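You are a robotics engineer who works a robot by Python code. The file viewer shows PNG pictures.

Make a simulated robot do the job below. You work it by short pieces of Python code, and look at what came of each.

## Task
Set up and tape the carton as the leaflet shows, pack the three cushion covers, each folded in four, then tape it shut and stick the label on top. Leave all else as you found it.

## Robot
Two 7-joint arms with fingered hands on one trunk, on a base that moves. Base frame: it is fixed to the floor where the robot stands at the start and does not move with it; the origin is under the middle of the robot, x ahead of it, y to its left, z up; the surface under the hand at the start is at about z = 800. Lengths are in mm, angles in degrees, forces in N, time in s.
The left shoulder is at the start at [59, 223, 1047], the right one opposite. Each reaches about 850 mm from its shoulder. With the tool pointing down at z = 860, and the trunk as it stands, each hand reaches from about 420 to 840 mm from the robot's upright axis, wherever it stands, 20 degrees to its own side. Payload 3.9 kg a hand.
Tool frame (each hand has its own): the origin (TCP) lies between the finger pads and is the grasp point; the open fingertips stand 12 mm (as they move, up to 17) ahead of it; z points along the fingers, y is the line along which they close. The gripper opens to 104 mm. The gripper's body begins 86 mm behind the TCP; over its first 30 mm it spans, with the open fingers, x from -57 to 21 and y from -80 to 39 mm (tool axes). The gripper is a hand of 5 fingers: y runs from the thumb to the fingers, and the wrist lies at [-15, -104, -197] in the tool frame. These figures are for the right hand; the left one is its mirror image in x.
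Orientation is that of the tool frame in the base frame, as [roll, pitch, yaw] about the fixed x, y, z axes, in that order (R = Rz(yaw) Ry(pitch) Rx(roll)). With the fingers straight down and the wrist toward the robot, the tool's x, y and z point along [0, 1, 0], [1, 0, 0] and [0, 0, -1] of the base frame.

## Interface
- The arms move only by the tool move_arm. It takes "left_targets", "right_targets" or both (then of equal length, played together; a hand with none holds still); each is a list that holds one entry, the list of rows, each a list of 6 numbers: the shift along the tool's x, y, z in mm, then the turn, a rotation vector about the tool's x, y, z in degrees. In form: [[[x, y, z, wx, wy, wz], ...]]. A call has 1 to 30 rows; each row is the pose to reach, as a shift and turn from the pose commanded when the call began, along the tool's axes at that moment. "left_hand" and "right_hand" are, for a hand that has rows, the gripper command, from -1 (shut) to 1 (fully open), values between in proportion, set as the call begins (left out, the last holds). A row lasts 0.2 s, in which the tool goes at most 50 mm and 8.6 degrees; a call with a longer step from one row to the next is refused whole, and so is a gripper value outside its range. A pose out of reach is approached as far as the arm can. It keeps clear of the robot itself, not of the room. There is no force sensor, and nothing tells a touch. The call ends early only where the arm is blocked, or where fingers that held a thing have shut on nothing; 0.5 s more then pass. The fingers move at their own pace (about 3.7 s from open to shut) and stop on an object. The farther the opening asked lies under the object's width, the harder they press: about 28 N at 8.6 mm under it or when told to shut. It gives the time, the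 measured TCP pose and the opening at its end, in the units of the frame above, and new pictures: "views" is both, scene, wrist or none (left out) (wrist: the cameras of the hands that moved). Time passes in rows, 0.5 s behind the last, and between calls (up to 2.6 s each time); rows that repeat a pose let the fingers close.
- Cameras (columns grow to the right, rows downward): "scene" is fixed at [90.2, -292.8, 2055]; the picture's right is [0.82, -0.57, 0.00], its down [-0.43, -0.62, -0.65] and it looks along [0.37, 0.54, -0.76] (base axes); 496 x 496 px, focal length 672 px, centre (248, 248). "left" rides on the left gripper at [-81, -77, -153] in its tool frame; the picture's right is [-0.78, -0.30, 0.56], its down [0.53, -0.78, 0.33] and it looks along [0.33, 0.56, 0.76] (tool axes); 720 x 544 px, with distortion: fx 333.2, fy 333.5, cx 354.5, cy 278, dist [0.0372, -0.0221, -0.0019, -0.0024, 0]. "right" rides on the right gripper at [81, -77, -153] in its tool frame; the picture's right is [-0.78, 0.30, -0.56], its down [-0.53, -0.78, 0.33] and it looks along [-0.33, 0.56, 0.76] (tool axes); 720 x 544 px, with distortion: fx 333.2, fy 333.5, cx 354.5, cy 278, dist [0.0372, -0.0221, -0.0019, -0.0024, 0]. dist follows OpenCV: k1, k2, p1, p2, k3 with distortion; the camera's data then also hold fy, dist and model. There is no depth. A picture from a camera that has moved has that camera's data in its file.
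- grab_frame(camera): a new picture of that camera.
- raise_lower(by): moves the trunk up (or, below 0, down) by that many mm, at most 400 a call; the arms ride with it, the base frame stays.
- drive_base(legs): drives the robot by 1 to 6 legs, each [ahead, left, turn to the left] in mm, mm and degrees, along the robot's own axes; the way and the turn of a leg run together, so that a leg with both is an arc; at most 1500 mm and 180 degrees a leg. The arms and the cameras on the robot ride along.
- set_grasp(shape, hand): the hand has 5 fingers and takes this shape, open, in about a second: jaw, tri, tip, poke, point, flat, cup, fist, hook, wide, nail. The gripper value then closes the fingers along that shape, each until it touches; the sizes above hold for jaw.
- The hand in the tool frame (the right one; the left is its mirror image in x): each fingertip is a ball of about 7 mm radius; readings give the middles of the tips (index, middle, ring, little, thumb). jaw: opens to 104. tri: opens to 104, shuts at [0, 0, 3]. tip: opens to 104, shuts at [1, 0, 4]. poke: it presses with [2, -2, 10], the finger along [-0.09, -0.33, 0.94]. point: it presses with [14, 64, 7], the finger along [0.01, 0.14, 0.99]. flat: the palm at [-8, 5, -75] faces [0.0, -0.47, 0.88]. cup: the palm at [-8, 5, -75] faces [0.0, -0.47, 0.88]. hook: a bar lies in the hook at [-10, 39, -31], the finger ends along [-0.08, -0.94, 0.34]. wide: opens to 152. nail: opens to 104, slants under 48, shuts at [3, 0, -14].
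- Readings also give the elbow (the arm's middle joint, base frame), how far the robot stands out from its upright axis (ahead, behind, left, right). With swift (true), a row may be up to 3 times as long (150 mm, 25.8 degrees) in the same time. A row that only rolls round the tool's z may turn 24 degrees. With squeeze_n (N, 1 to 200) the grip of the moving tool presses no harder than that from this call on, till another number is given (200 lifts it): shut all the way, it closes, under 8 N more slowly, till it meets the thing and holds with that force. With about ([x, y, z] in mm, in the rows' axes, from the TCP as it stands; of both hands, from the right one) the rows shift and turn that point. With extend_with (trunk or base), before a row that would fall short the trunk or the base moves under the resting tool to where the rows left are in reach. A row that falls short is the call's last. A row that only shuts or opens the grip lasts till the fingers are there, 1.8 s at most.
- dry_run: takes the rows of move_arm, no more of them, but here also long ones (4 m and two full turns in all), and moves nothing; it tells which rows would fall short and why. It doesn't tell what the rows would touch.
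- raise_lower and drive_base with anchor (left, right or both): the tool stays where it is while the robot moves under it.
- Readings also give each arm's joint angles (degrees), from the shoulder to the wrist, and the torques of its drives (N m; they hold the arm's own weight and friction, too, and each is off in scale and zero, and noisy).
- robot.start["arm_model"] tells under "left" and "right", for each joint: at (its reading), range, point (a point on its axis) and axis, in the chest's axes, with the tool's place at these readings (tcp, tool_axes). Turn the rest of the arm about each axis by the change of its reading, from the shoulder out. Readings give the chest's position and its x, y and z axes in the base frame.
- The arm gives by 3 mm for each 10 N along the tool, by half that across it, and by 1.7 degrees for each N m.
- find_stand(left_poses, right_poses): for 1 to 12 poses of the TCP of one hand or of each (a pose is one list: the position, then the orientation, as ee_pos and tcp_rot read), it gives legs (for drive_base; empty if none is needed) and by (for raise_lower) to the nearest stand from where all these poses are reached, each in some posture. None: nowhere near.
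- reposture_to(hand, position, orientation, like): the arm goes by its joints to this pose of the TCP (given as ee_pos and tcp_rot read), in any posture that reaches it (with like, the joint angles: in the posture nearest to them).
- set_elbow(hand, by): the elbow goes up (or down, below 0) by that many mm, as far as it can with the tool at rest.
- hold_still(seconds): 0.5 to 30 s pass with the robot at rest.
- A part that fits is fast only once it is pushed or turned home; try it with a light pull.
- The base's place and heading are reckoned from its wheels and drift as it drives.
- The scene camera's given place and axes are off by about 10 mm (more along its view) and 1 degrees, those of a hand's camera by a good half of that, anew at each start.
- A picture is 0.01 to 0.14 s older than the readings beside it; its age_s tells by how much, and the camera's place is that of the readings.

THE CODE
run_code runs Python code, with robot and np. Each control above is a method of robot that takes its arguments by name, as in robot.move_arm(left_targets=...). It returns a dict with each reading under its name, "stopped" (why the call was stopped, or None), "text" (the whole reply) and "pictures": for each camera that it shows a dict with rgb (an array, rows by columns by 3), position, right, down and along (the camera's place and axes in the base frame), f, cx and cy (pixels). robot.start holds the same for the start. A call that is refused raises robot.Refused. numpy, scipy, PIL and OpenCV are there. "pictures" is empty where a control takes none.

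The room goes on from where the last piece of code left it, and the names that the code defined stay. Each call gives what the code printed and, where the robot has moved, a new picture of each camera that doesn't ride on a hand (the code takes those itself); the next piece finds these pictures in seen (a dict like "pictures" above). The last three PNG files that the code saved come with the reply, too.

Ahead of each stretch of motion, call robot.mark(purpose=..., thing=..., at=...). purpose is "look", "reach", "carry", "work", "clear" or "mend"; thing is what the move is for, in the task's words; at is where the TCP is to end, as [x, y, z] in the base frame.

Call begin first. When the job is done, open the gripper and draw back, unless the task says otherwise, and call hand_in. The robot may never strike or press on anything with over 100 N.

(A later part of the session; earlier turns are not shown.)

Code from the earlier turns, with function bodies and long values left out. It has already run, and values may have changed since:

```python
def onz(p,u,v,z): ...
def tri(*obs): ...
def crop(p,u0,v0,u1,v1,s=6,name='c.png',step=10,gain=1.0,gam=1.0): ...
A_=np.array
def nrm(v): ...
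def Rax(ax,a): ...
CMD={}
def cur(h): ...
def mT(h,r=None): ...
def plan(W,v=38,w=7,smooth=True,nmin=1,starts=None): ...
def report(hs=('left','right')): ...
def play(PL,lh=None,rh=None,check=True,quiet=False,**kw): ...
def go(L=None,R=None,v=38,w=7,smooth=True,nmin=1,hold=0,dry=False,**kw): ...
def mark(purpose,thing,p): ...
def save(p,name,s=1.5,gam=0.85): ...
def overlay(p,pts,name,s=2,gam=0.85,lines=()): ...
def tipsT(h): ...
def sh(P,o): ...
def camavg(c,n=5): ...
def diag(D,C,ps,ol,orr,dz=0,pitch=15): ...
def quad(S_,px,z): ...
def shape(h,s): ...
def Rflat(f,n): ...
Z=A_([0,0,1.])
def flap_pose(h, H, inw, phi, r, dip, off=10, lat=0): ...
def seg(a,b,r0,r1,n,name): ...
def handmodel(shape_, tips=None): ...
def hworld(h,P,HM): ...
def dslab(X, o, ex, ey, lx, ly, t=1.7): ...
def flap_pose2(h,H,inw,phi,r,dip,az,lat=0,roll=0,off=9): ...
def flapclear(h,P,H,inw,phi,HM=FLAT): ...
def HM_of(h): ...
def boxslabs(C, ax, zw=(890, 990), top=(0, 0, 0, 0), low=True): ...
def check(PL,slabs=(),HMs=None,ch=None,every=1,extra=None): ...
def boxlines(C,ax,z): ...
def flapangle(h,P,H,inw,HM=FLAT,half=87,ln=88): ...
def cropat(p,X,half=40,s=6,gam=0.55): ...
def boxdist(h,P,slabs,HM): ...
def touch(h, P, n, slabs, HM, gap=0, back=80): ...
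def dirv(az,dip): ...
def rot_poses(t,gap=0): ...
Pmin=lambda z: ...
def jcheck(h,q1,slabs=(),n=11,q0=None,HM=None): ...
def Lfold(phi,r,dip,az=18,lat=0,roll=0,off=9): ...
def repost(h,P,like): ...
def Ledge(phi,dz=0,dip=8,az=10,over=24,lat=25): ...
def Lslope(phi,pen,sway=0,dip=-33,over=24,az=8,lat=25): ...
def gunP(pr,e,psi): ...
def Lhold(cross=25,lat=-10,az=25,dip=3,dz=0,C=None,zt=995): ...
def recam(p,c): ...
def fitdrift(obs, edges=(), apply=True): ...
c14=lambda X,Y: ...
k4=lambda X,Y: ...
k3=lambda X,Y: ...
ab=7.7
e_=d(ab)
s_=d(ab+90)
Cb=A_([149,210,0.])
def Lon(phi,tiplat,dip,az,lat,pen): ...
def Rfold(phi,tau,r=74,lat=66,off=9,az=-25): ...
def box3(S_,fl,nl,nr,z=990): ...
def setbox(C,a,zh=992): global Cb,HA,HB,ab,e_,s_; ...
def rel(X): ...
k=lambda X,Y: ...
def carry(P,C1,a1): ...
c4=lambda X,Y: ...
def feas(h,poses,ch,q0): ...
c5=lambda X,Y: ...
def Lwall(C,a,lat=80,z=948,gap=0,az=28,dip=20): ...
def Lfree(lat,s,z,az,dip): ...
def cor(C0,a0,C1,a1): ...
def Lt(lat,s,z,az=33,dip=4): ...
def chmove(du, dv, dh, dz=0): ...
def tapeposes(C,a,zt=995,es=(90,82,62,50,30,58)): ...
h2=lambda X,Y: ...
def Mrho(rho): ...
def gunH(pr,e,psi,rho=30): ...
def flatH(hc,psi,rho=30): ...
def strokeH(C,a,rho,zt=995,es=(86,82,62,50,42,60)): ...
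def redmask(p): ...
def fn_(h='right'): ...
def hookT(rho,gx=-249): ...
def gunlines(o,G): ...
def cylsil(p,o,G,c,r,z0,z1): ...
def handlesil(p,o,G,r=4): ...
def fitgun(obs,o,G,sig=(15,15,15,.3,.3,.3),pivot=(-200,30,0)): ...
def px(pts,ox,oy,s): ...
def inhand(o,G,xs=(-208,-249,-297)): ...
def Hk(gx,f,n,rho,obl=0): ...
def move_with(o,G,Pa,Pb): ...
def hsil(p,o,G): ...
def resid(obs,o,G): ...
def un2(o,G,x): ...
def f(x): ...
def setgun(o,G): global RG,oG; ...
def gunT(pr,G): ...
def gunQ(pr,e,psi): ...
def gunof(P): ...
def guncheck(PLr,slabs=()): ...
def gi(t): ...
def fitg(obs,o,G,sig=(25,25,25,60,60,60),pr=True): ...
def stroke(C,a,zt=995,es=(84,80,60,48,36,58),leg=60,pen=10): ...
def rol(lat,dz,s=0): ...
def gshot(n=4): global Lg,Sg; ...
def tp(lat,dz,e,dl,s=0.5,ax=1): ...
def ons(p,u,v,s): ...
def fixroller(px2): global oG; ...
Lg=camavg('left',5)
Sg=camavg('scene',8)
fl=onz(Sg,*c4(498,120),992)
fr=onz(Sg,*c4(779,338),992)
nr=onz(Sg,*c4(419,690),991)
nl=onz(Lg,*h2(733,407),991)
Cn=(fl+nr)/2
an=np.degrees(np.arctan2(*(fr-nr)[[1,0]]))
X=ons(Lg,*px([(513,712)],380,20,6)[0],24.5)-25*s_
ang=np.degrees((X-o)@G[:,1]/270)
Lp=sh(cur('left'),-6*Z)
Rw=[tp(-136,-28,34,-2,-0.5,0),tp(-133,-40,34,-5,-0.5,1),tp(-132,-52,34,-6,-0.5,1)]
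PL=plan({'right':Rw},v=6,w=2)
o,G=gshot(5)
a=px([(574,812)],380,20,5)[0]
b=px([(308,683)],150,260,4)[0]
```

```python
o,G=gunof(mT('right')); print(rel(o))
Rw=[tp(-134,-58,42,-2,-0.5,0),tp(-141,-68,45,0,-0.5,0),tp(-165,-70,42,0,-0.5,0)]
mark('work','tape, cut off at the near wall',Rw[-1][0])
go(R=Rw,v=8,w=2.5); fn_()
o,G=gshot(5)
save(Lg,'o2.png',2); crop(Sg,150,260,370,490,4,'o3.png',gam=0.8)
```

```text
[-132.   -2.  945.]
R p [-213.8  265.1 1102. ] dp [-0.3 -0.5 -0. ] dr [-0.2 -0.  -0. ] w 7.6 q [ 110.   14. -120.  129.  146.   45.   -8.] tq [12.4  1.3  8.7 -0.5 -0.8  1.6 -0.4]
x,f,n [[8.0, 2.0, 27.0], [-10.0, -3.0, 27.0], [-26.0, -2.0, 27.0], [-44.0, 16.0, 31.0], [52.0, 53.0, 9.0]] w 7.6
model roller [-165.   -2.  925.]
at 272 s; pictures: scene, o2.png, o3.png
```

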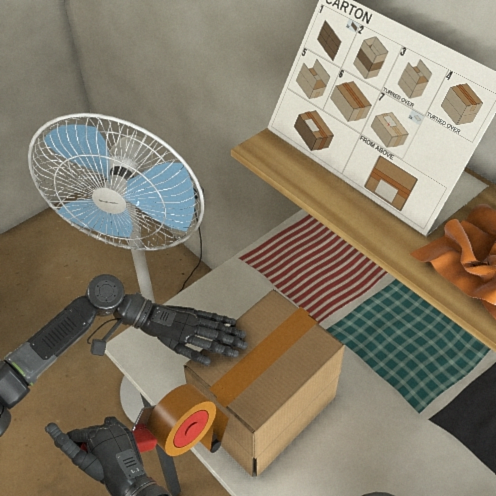

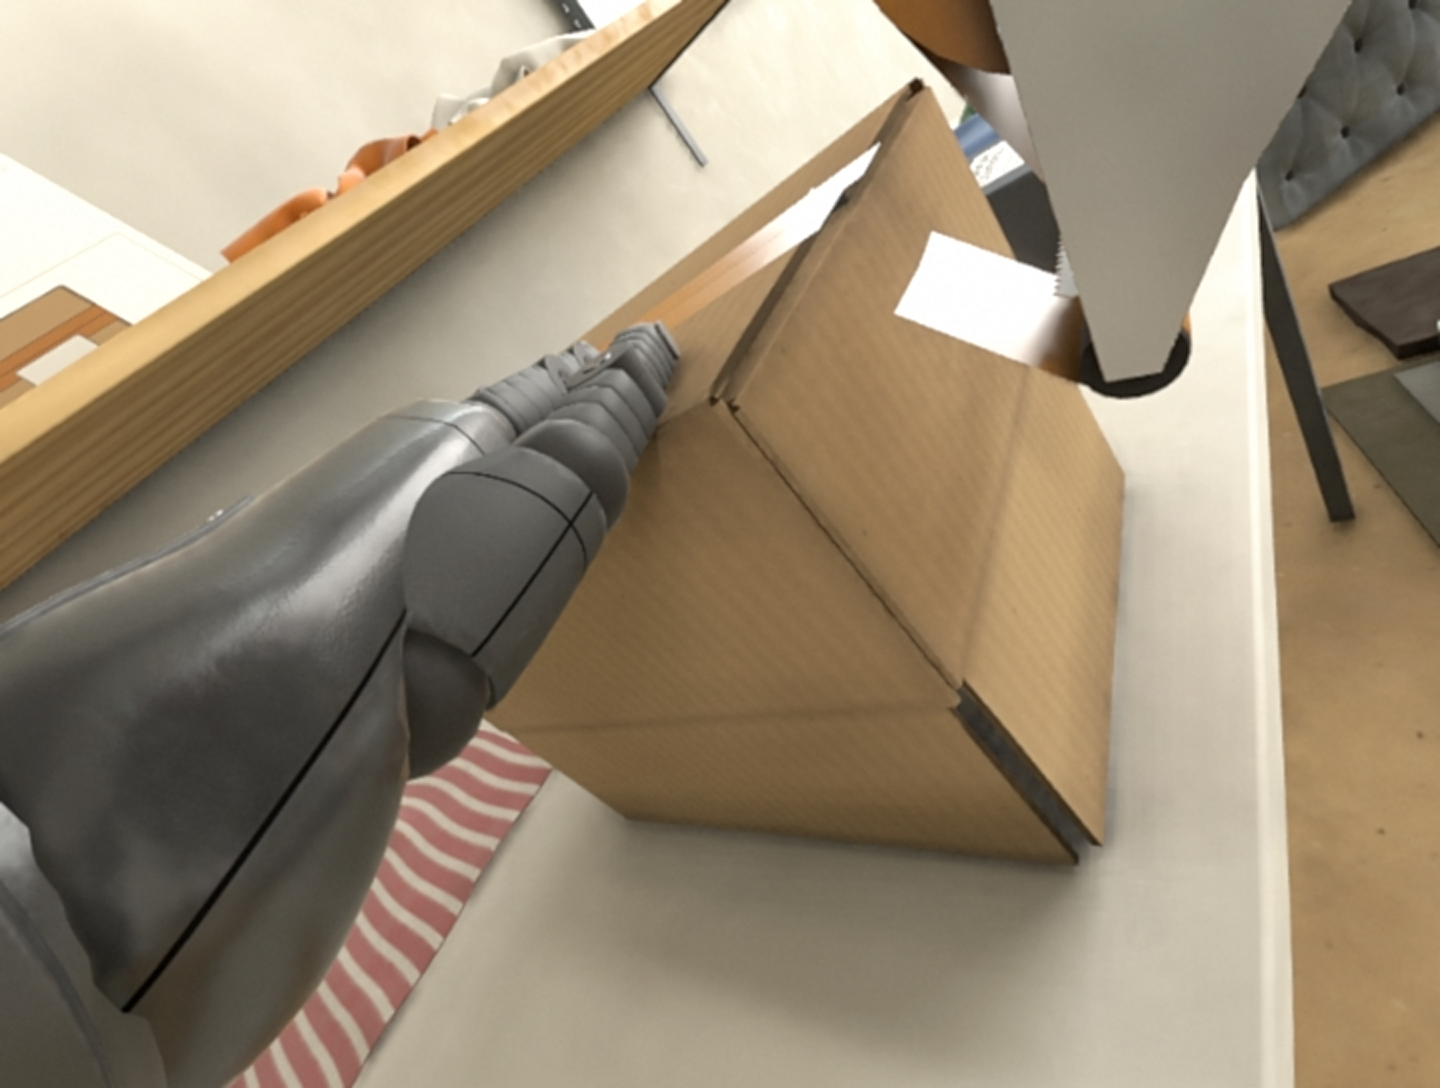

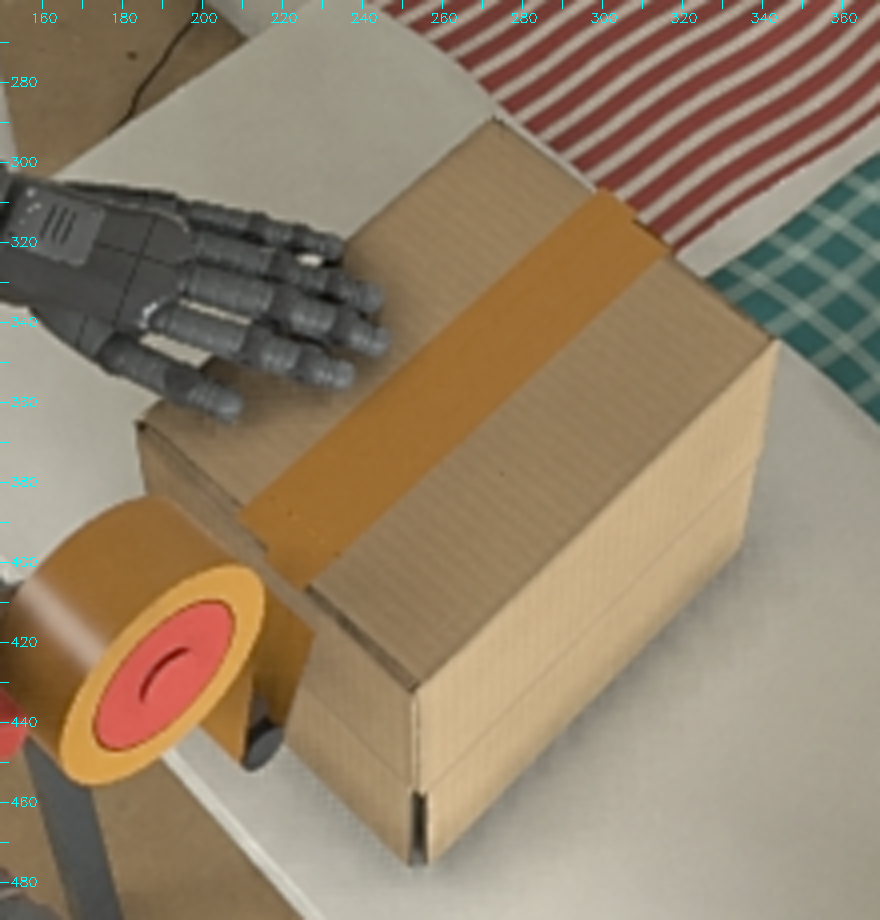

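```python
X,e=tri((Lg,*h2(932,232)),(Sg,*c4(315,631))); print('anchor right',(X-Cb)@e_,rel(X),e)
print('anchor left',rel(ons(Lg,*h2(893,313),(X-Cb)@s_+48)))
X,e=tri((Lg,*h2(919,82)),(Sg,*c4(417,688))); print('nr',rel(X),e)
X,e=tri((Lg,*h2(718,402)),(Sg,*c4(140,424))); print('nl',rel(X),e)
X,e=tri((Lg,*h2(880,143)),(Sg,*c4(300,591))); print('top tape end right',rel(X),e)
X,e=tri((Lg,*h2(810,237)),(Sg,*c4(238,516))); print('top tape end left',rel(X),e)
X,e=tri((Lg,*h2(1125,478)),(Sg,*c4(411,865))); print('lower right',rel(X),e)
crop(Lg,380,20,620,230,5,'o2.png',gam=0.8); crop(Sg,175,360,265,460,11,'o3.png',gam=0.8)
```

```text
anchor right -125.1632173516763 [-125.  -29.  963.] [0.6, 0.6]
anchor left [-124.   19.  964.]
nr [-123.  -90.  992.] [0.5, 0.5]
nl [-117.   91.  991.] [0.5, 0.5]
top tape end right [-126.  -23.  994.] [0.5, 0.5]
top tape end left [-119.   24.  993.] [0.3, 0.3]
lower right [-127.  -84.  803.] [1.0, 1.0]
at 272 s; pictures: o2.png, o3.png
```

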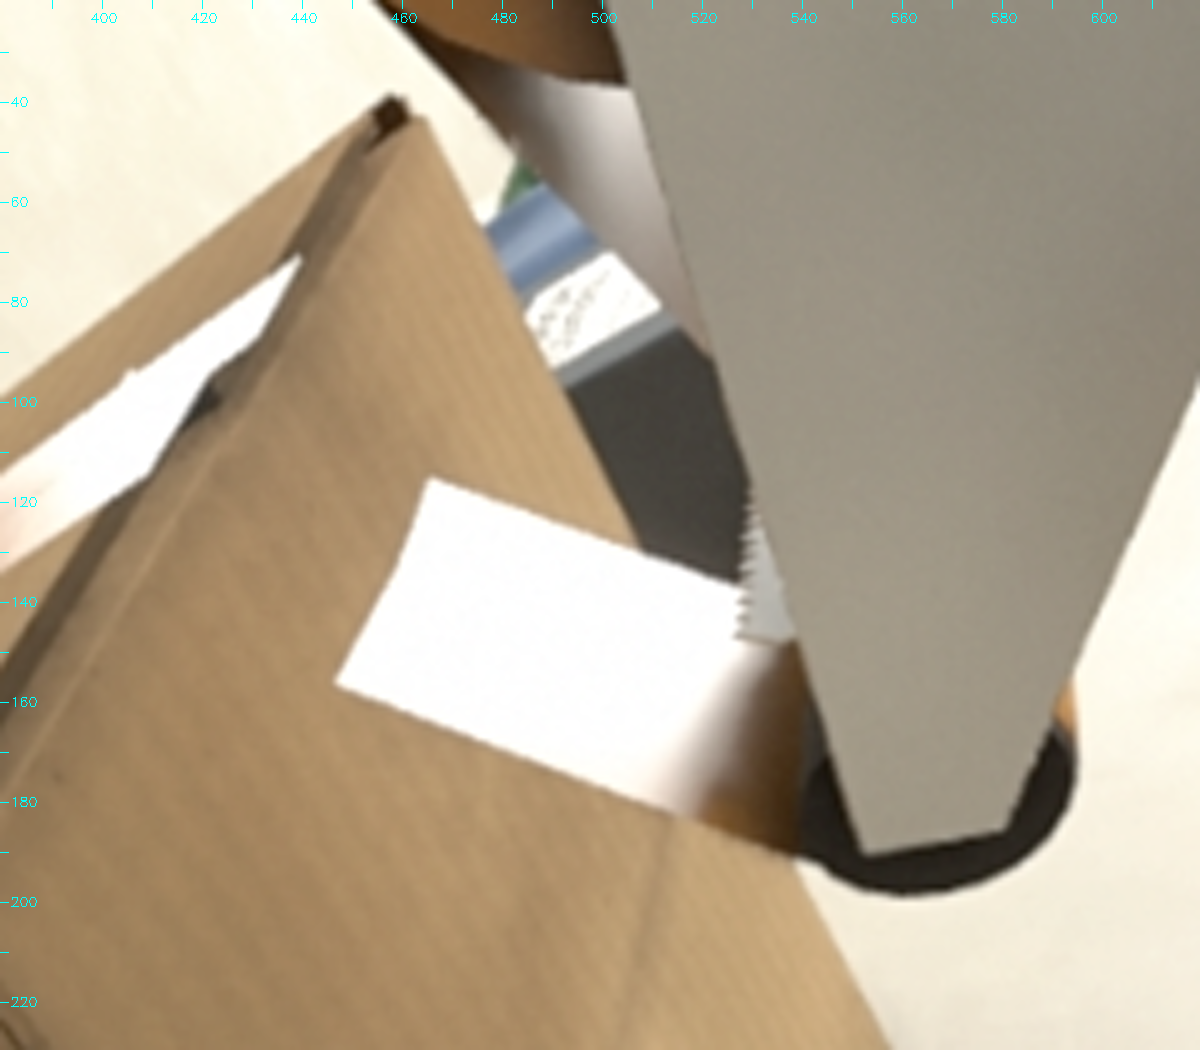

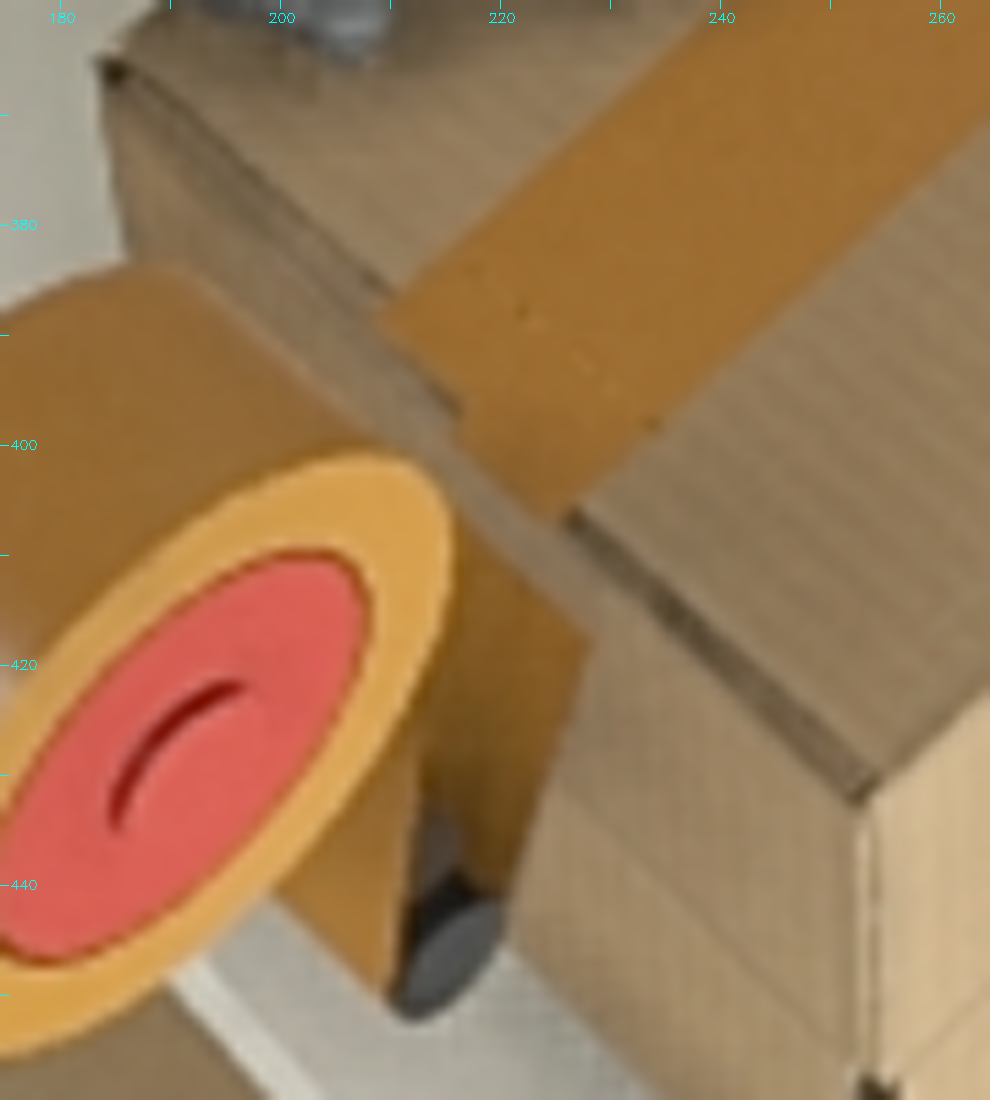

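```python
import inspect
import dis
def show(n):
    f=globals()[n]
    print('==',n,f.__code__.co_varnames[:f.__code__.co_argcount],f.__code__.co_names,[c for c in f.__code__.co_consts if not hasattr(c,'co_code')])
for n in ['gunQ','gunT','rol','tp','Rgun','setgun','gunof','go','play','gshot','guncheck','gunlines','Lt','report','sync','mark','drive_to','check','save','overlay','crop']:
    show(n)
report()
print(CMD)
print(Cb,ab,e_,s_)
```

```text
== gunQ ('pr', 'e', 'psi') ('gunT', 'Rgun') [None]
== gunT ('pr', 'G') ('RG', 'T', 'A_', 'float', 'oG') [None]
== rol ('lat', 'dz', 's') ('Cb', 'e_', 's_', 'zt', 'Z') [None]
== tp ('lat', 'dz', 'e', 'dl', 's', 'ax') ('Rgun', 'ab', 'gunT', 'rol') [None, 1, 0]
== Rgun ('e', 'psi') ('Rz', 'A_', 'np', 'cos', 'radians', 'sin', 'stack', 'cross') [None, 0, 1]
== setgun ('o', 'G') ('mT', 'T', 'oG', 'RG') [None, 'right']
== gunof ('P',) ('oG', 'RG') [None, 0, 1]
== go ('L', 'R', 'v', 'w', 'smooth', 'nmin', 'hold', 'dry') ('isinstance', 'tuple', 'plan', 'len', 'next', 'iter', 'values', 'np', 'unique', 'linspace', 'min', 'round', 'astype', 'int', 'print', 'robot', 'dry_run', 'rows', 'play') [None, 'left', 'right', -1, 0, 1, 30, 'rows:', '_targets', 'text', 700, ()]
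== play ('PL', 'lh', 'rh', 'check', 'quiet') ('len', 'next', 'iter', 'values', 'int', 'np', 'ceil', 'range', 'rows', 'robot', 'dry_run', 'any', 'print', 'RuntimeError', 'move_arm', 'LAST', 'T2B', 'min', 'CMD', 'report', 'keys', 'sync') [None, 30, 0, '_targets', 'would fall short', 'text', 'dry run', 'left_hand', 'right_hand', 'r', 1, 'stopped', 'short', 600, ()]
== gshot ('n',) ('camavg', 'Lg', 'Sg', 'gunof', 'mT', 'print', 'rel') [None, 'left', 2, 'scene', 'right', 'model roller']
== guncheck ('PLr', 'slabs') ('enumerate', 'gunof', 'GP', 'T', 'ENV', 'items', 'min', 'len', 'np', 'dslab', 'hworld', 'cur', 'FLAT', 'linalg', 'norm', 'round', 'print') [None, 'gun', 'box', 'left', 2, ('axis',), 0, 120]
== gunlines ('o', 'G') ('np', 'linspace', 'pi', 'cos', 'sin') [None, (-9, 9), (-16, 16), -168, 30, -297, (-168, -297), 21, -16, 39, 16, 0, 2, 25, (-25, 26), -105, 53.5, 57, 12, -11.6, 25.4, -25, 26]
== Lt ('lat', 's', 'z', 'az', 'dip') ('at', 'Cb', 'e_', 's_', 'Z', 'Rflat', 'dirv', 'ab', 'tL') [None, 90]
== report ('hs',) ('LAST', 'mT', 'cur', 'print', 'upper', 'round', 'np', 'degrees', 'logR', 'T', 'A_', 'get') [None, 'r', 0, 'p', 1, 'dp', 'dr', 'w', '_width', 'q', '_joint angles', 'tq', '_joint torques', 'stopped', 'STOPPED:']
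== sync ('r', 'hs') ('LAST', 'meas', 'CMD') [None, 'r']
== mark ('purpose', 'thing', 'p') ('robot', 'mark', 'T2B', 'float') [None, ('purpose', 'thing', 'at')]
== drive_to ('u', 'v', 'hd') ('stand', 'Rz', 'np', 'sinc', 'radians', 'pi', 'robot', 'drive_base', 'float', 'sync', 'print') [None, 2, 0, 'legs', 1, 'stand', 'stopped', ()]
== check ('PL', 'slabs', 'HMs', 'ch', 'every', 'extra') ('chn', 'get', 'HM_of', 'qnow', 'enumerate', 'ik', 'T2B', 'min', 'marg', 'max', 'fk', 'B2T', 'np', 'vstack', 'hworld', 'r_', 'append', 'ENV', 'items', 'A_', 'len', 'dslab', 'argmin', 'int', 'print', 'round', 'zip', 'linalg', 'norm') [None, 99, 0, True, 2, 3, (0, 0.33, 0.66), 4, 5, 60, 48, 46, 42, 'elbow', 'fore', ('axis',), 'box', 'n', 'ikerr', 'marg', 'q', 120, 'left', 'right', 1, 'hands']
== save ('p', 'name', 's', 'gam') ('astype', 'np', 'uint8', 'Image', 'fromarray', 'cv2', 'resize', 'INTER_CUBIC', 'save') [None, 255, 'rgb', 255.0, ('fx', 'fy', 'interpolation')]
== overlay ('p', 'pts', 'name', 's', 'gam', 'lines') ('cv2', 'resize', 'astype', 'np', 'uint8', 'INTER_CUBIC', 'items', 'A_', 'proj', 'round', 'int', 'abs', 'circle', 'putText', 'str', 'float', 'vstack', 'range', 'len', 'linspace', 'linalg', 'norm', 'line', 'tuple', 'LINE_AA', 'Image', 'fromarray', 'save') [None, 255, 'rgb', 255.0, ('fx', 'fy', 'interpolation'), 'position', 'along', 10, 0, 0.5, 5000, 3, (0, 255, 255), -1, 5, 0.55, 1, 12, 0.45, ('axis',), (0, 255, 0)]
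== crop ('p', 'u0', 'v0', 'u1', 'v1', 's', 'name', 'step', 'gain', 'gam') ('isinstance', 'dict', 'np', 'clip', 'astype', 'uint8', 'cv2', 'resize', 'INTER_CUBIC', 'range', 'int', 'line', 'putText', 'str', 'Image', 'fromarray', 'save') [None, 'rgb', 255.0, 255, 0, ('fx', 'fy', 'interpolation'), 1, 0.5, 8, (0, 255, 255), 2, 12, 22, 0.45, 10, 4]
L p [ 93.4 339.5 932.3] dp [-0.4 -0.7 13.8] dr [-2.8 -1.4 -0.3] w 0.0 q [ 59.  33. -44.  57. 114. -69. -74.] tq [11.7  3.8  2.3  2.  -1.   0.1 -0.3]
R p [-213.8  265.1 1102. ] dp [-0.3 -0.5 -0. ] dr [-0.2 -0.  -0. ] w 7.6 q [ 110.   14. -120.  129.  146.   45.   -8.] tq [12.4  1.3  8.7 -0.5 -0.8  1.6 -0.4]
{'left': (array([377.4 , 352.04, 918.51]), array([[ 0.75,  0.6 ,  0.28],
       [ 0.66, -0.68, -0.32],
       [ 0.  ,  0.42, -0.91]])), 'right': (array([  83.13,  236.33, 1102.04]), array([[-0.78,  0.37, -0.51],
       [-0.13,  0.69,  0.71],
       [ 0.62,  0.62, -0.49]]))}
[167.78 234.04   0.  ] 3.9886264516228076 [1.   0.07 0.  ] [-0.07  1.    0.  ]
at 272 s; pictures: none, as the robot has not moved
```

```python
S=camavg('scene',4); Lc=camavg('left',4); Rc=camavg('right',4)
save(S,'s.png',2); save(Lc,'l.png',1.5); save(Rc,'r.png',1.5)
```

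```text
at 272 s; pictures: s.png, l.png, r.png
```

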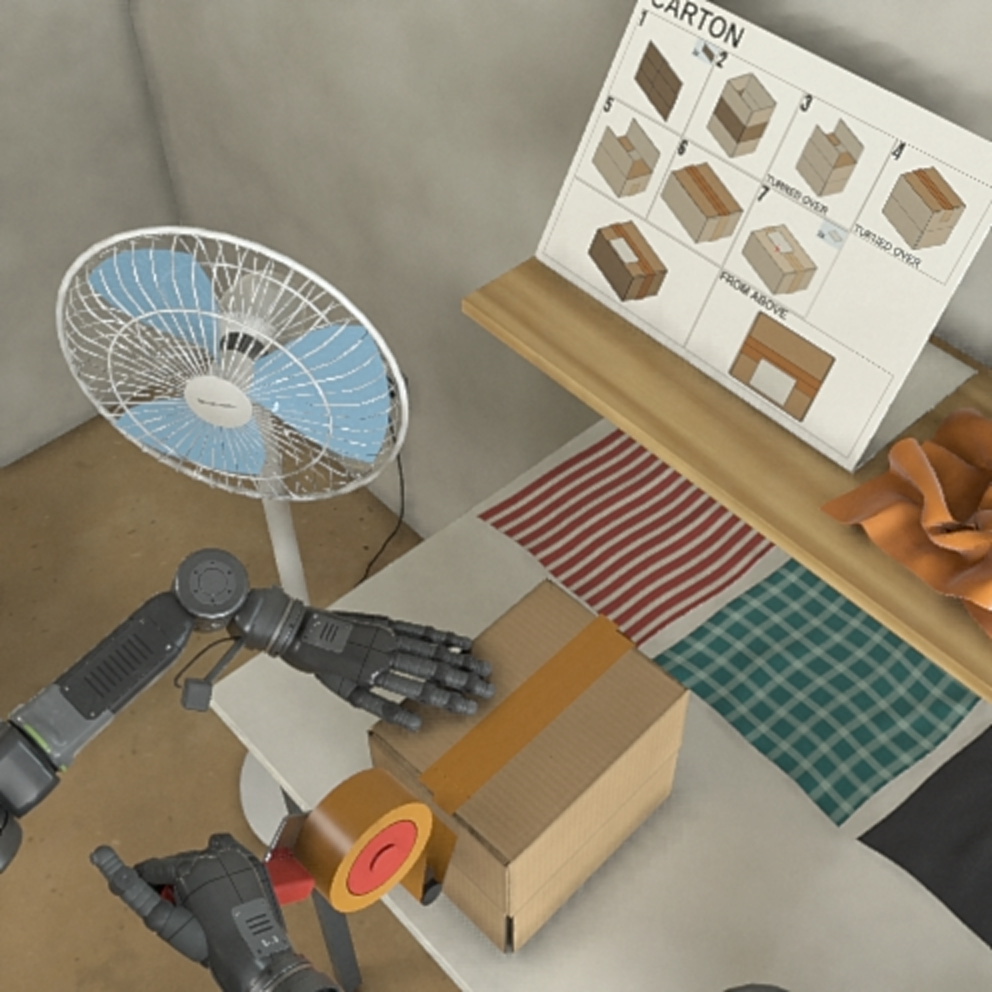

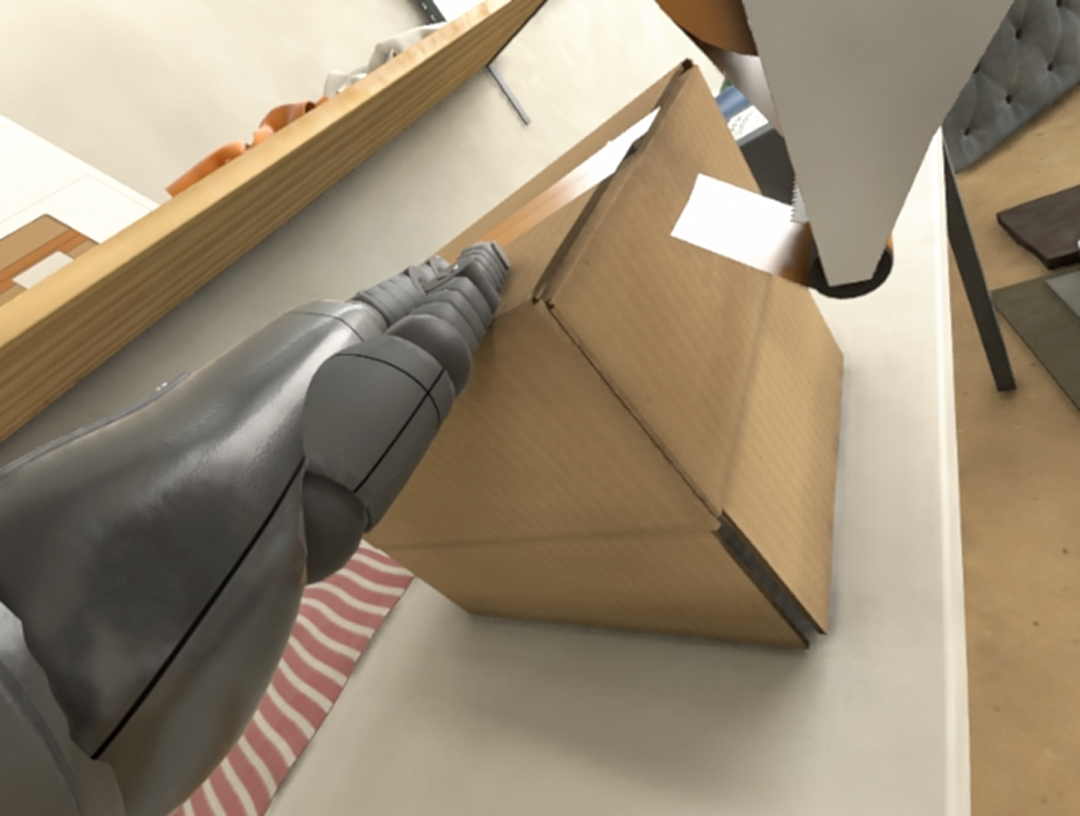

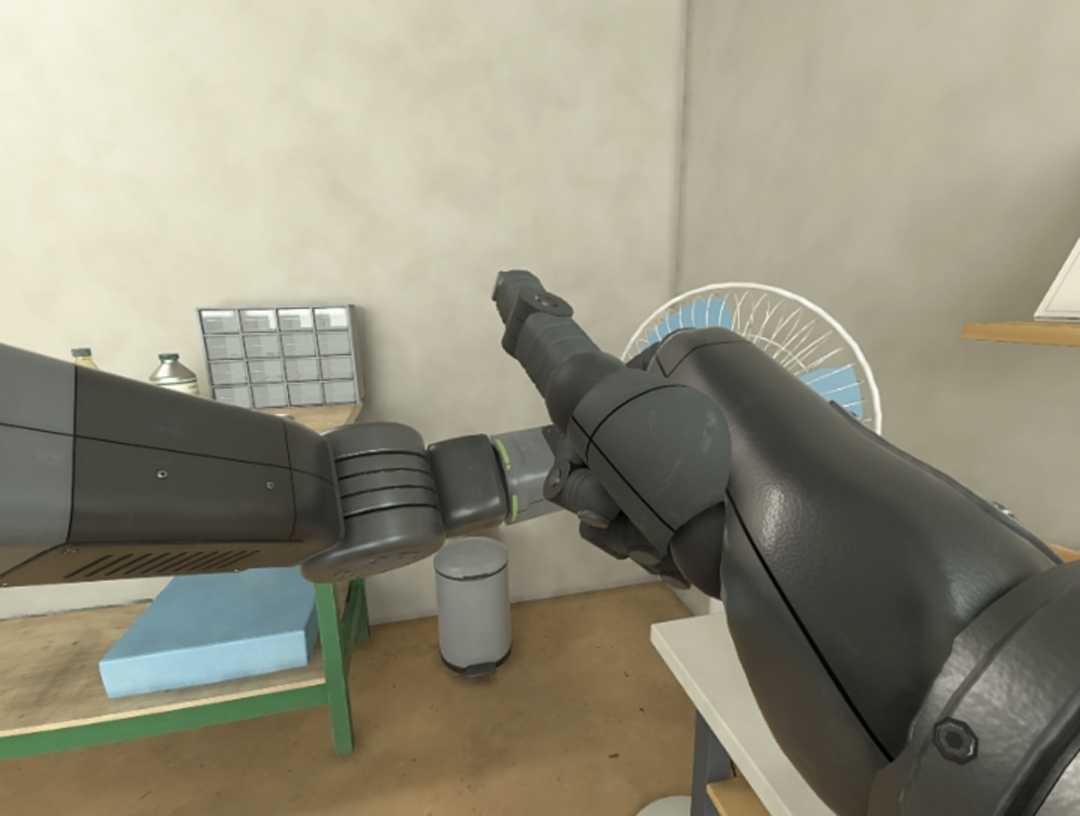

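```python
o,G=gunof(mT('right'))
print('roller',rel(o) if callable(rel) else None, o.round(1)); print(G.round(2))
for a in [tp(-137,-40,45,0),tp(-137,-40,45,10),tp(-137,-40,45,10,0.5,0)]:
    oo,GG=gunof(a); print(rel(oo), GG[:,0].round(2))
overlay(Lc,{'A':rol(-125,-32,19),'A2':rol(-125,-32,-29)},'l.png',2,lines=gunlines(o,G))
crop(Lc,420,0,660,260,4,'c.png',20)
```

```text
roller [-165.   -2.  925.] [  3.  220.9 925.2]
[[ 0.74  0.67  0.07]
 [ 0.05  0.05 -1.  ]
 [-0.67  0.74  0.  ]]
[-136.    0.  954.] [ 0.71  0.05 -0.71]
[-143.    0.  947.] [ 0.71  0.05 -0.71]
[-144.    0.  948.] [ 0.71  0.05 -0.71]
at 272 s; pictures: l.png, c.png
```

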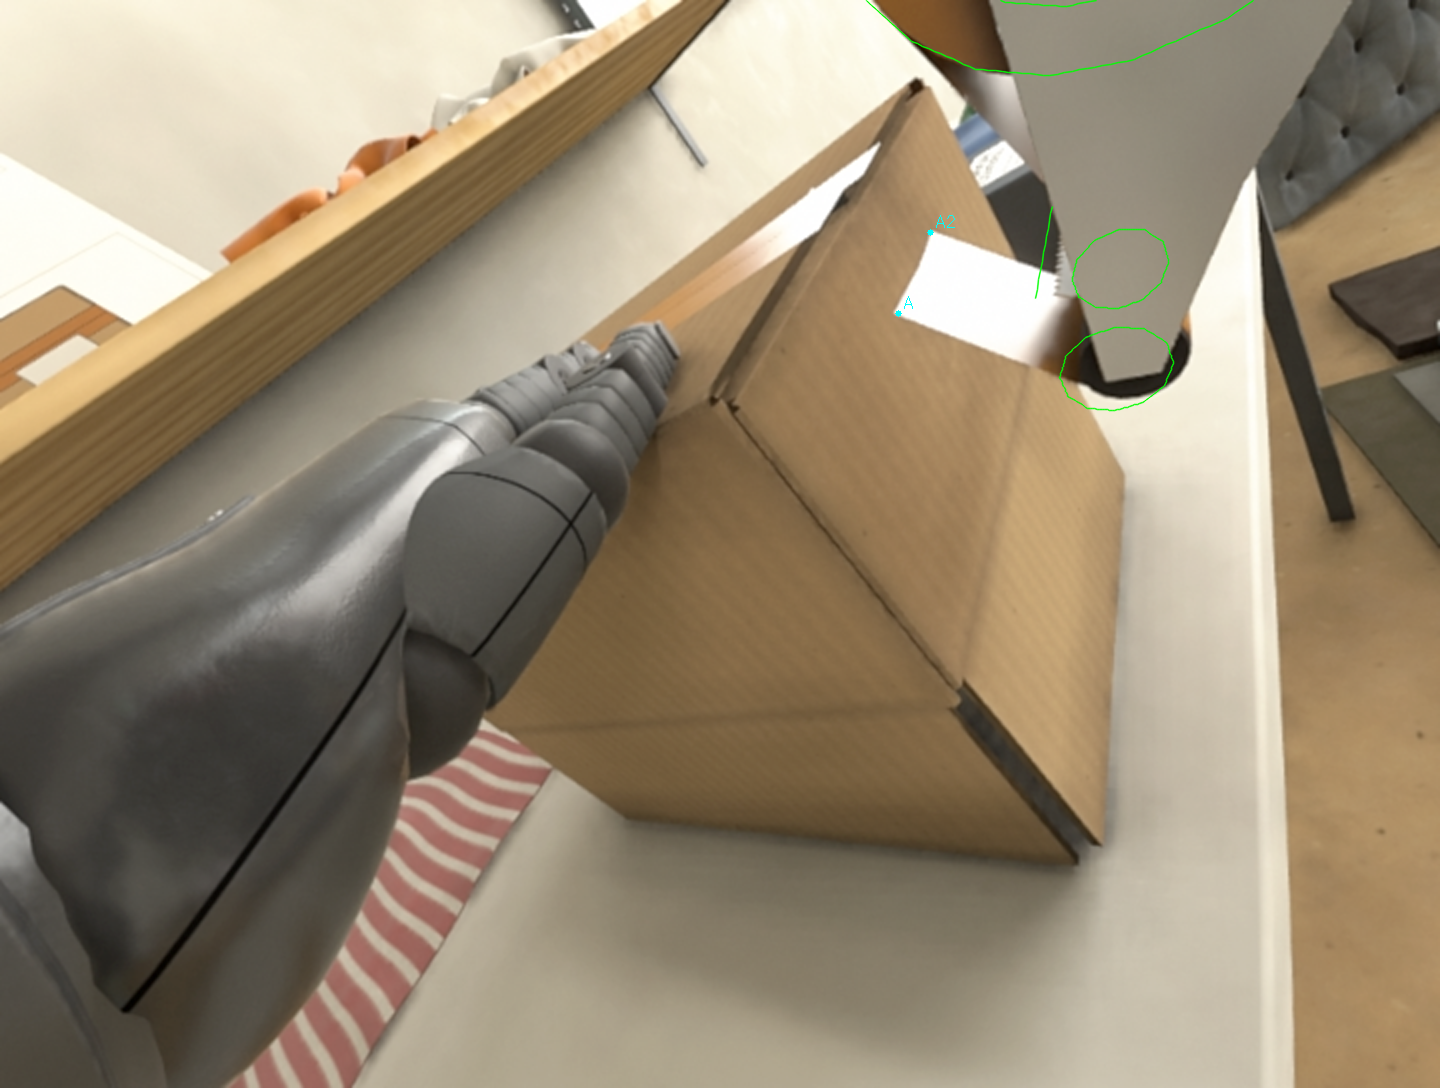

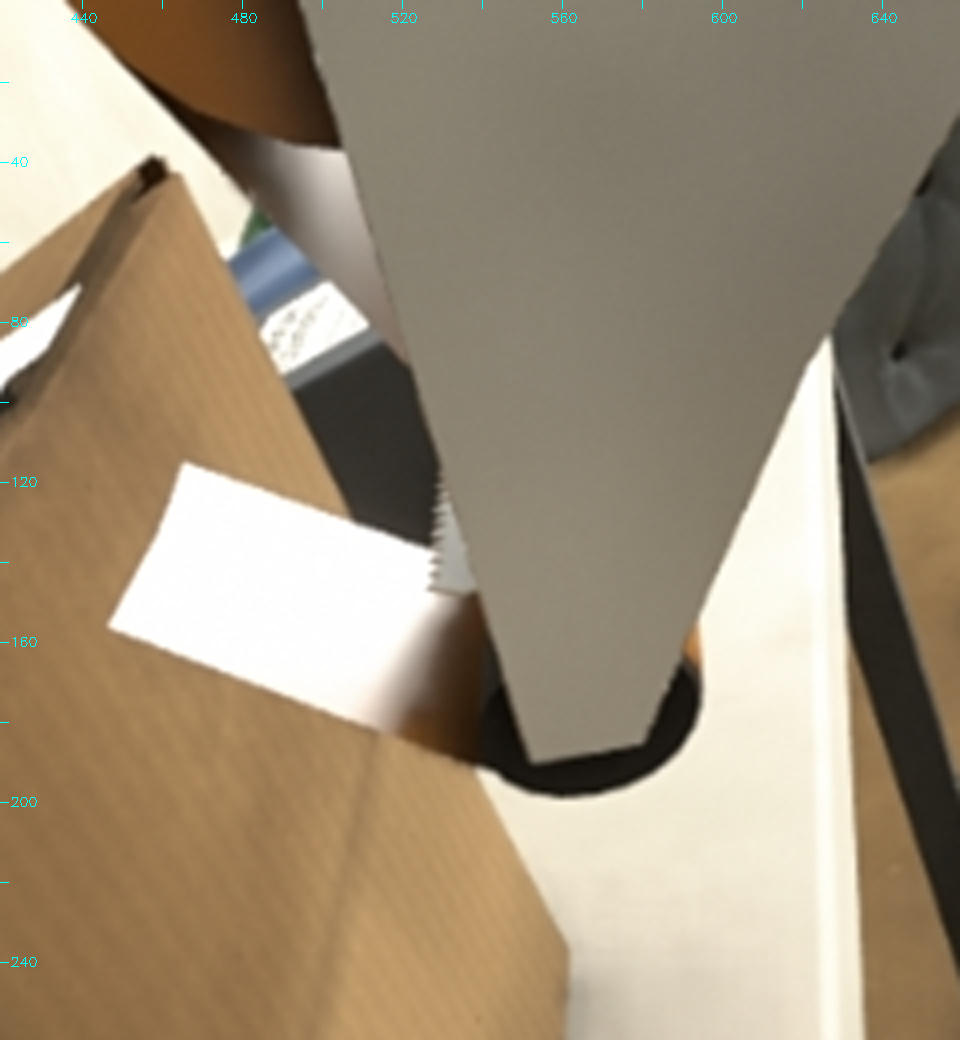

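```python
W=[tp(-148,-52,44,0,3),tp(-138,-42,45,0,3)]
W2=[tp(-133,-42,45,-14,3),tp(-133,-64,46,-16,3),tp(-131,-64,56,-18,3),tp(-128,-64,66,-20,3)]
PL=plan({'right':W+W2},v=20,w=4)
check(PL)
go(R=W+W2,dry=True)
mark('mend','tape leg on the near wall',W[-1][0])
r=go(R=W,v=18,w=4)
gshot()
o,G=gunof(mT('right'))
overlay(Lg,{'A':rol(-125,-32,19),'A2':rol(-125,-32,-29)},'l.png',2,lines=gunlines(o,G))
crop(Lg,380,0,620,260,4,'c.png',20)
```

```text
right n 11 ikerr 0 marg 16 q [ 99.  27. -97. 105. 127.   5.  31.] {}
7 rows: every row is in reach
right fingertips at the last pose, as now bent (base frame): [[252.0, 230.0, 1206.0], [259.0, 226.0, 1190.0], [266.0, 228.0, 1176.0], [275.0, 248.0, 1162.0], [256.0, 271.0, 1262.0]]
R p [-177.4  271.3 1140.7] dp [-0.9 -0.4  0.4] dr [ 0.1 -0.  -0.1] w 7.6 q [ 114.   19. -116.  125.  146.   35.   -1.] tq [12.8  0.9  8.5 -1.6 -0.8  1.8 -0.4]
model roller [-138.    3.  953.]
at 274 s; pictures: scene, l.png, c.png
```

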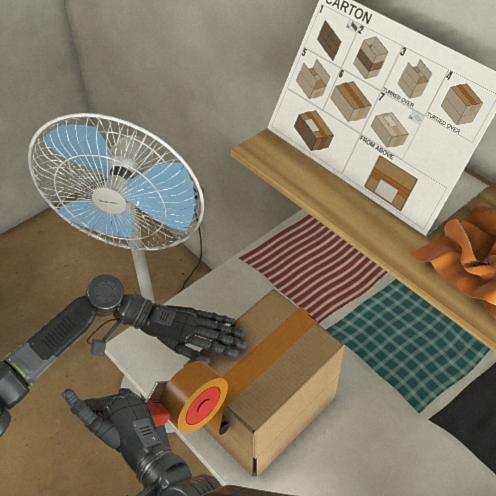

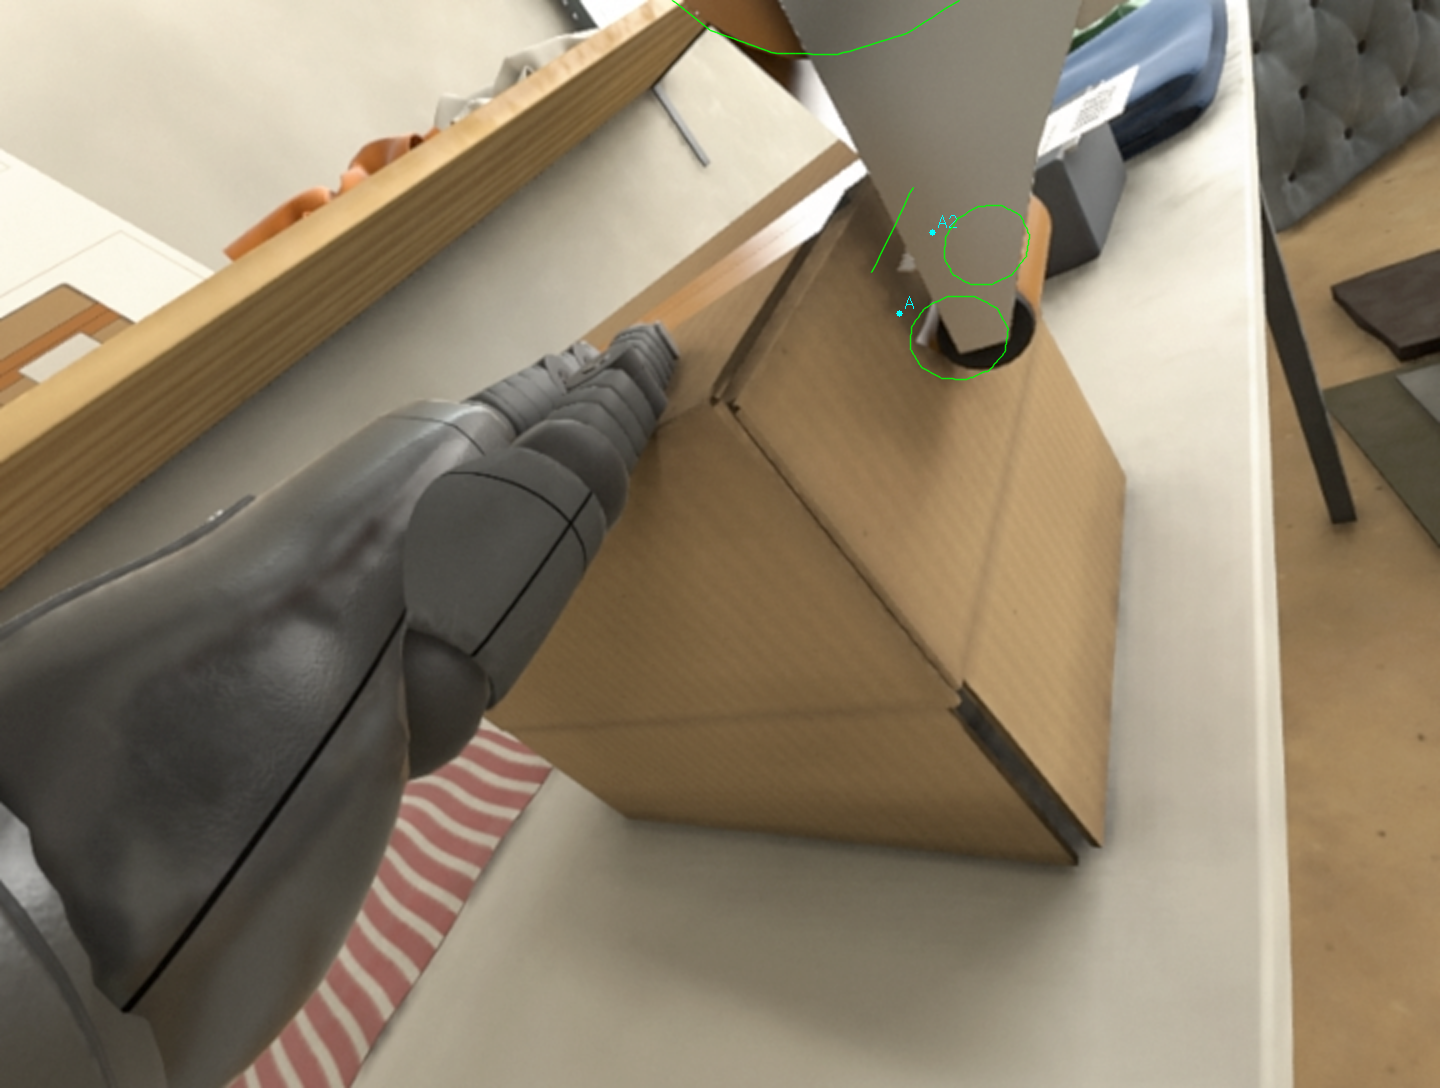

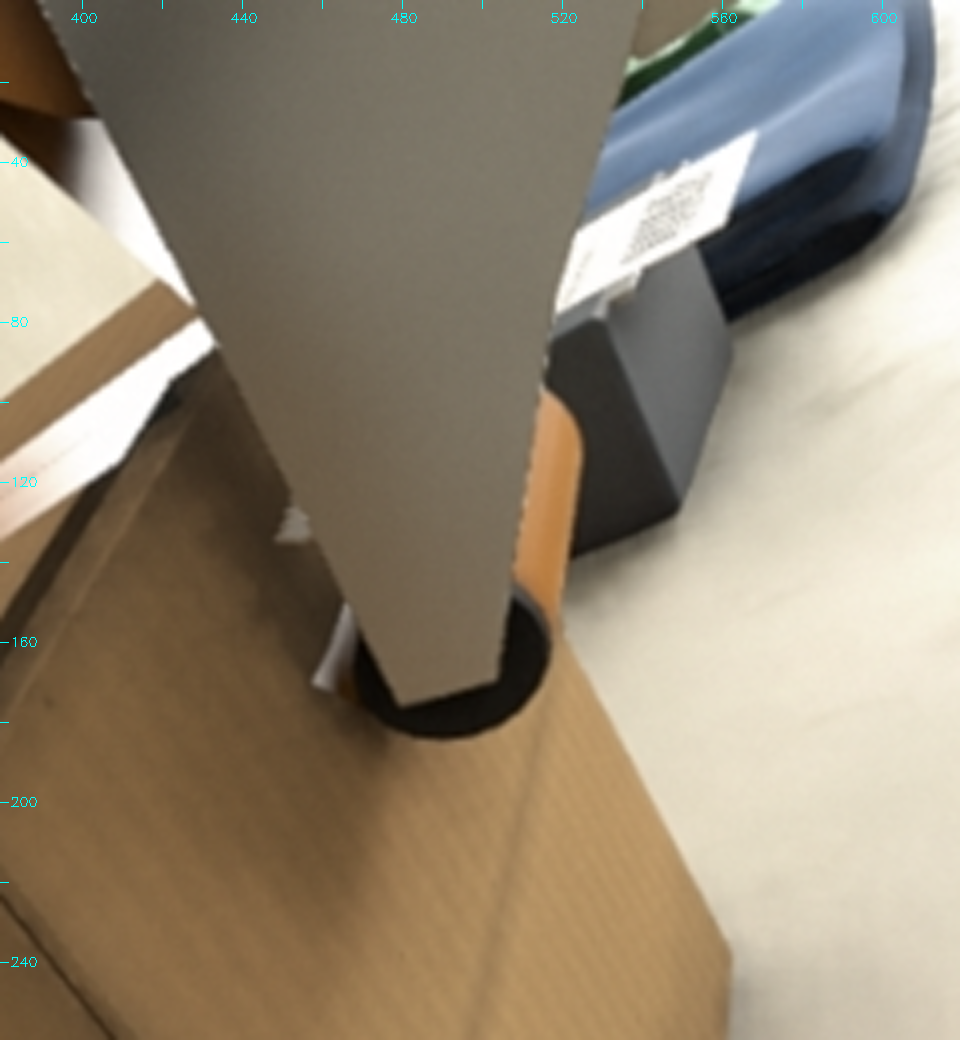

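```python
def ray(p,u,v):
    a=onz(p,u,v,900); b=onz(p,u,v,1000); 
    return A_(a),nrm(A_(a)-A_(b))
def onlat(p,u,v,lat):
    a,dv=ray(p,u,v); t=(lat-(a-Cb)@e_)/(dv@e_); return a+t*dv
for uv in [(446,156),(465,115),(458,171),(463,172),(448,134)]:
    print(uv,[rel(onlat(Lg,*uv,l)) for l in (-122,-125)])
for s in (19,24,28):
    print(s,rel(ons(Lg,492,165,s)),rel(ons(Lg,448,134,s)))
crop(Lg,440,110,530,200,10,'c.png',10,gam=0.7)
crop(Sg,170,360,280,470,8,'c2.png',10)
```

```text
Traceback (most recent call last):
  File "code188", line 3, in ray
    a=onz(p,u,v,900); b=onz(p,u,v,1000);
  File "code2", line 20, in onz
    o,d=ray(p,u,v); return o+d*(z-o[2])/d[2]
        ~~~^^^^^^^
  File "code188", line 3, in ray
    a=onz(p,u,v,900); b=onz(p,u,v,1000);
  File "code2", line 20, in onz
    o,d=ray(p,u,v); return o+d*(z-o[2])/d[2]
        ~~~^^^^^^^
RecursionError: maximum recursion depth exceeded
at 274 s; pictures: none, as the robot has not moved
```

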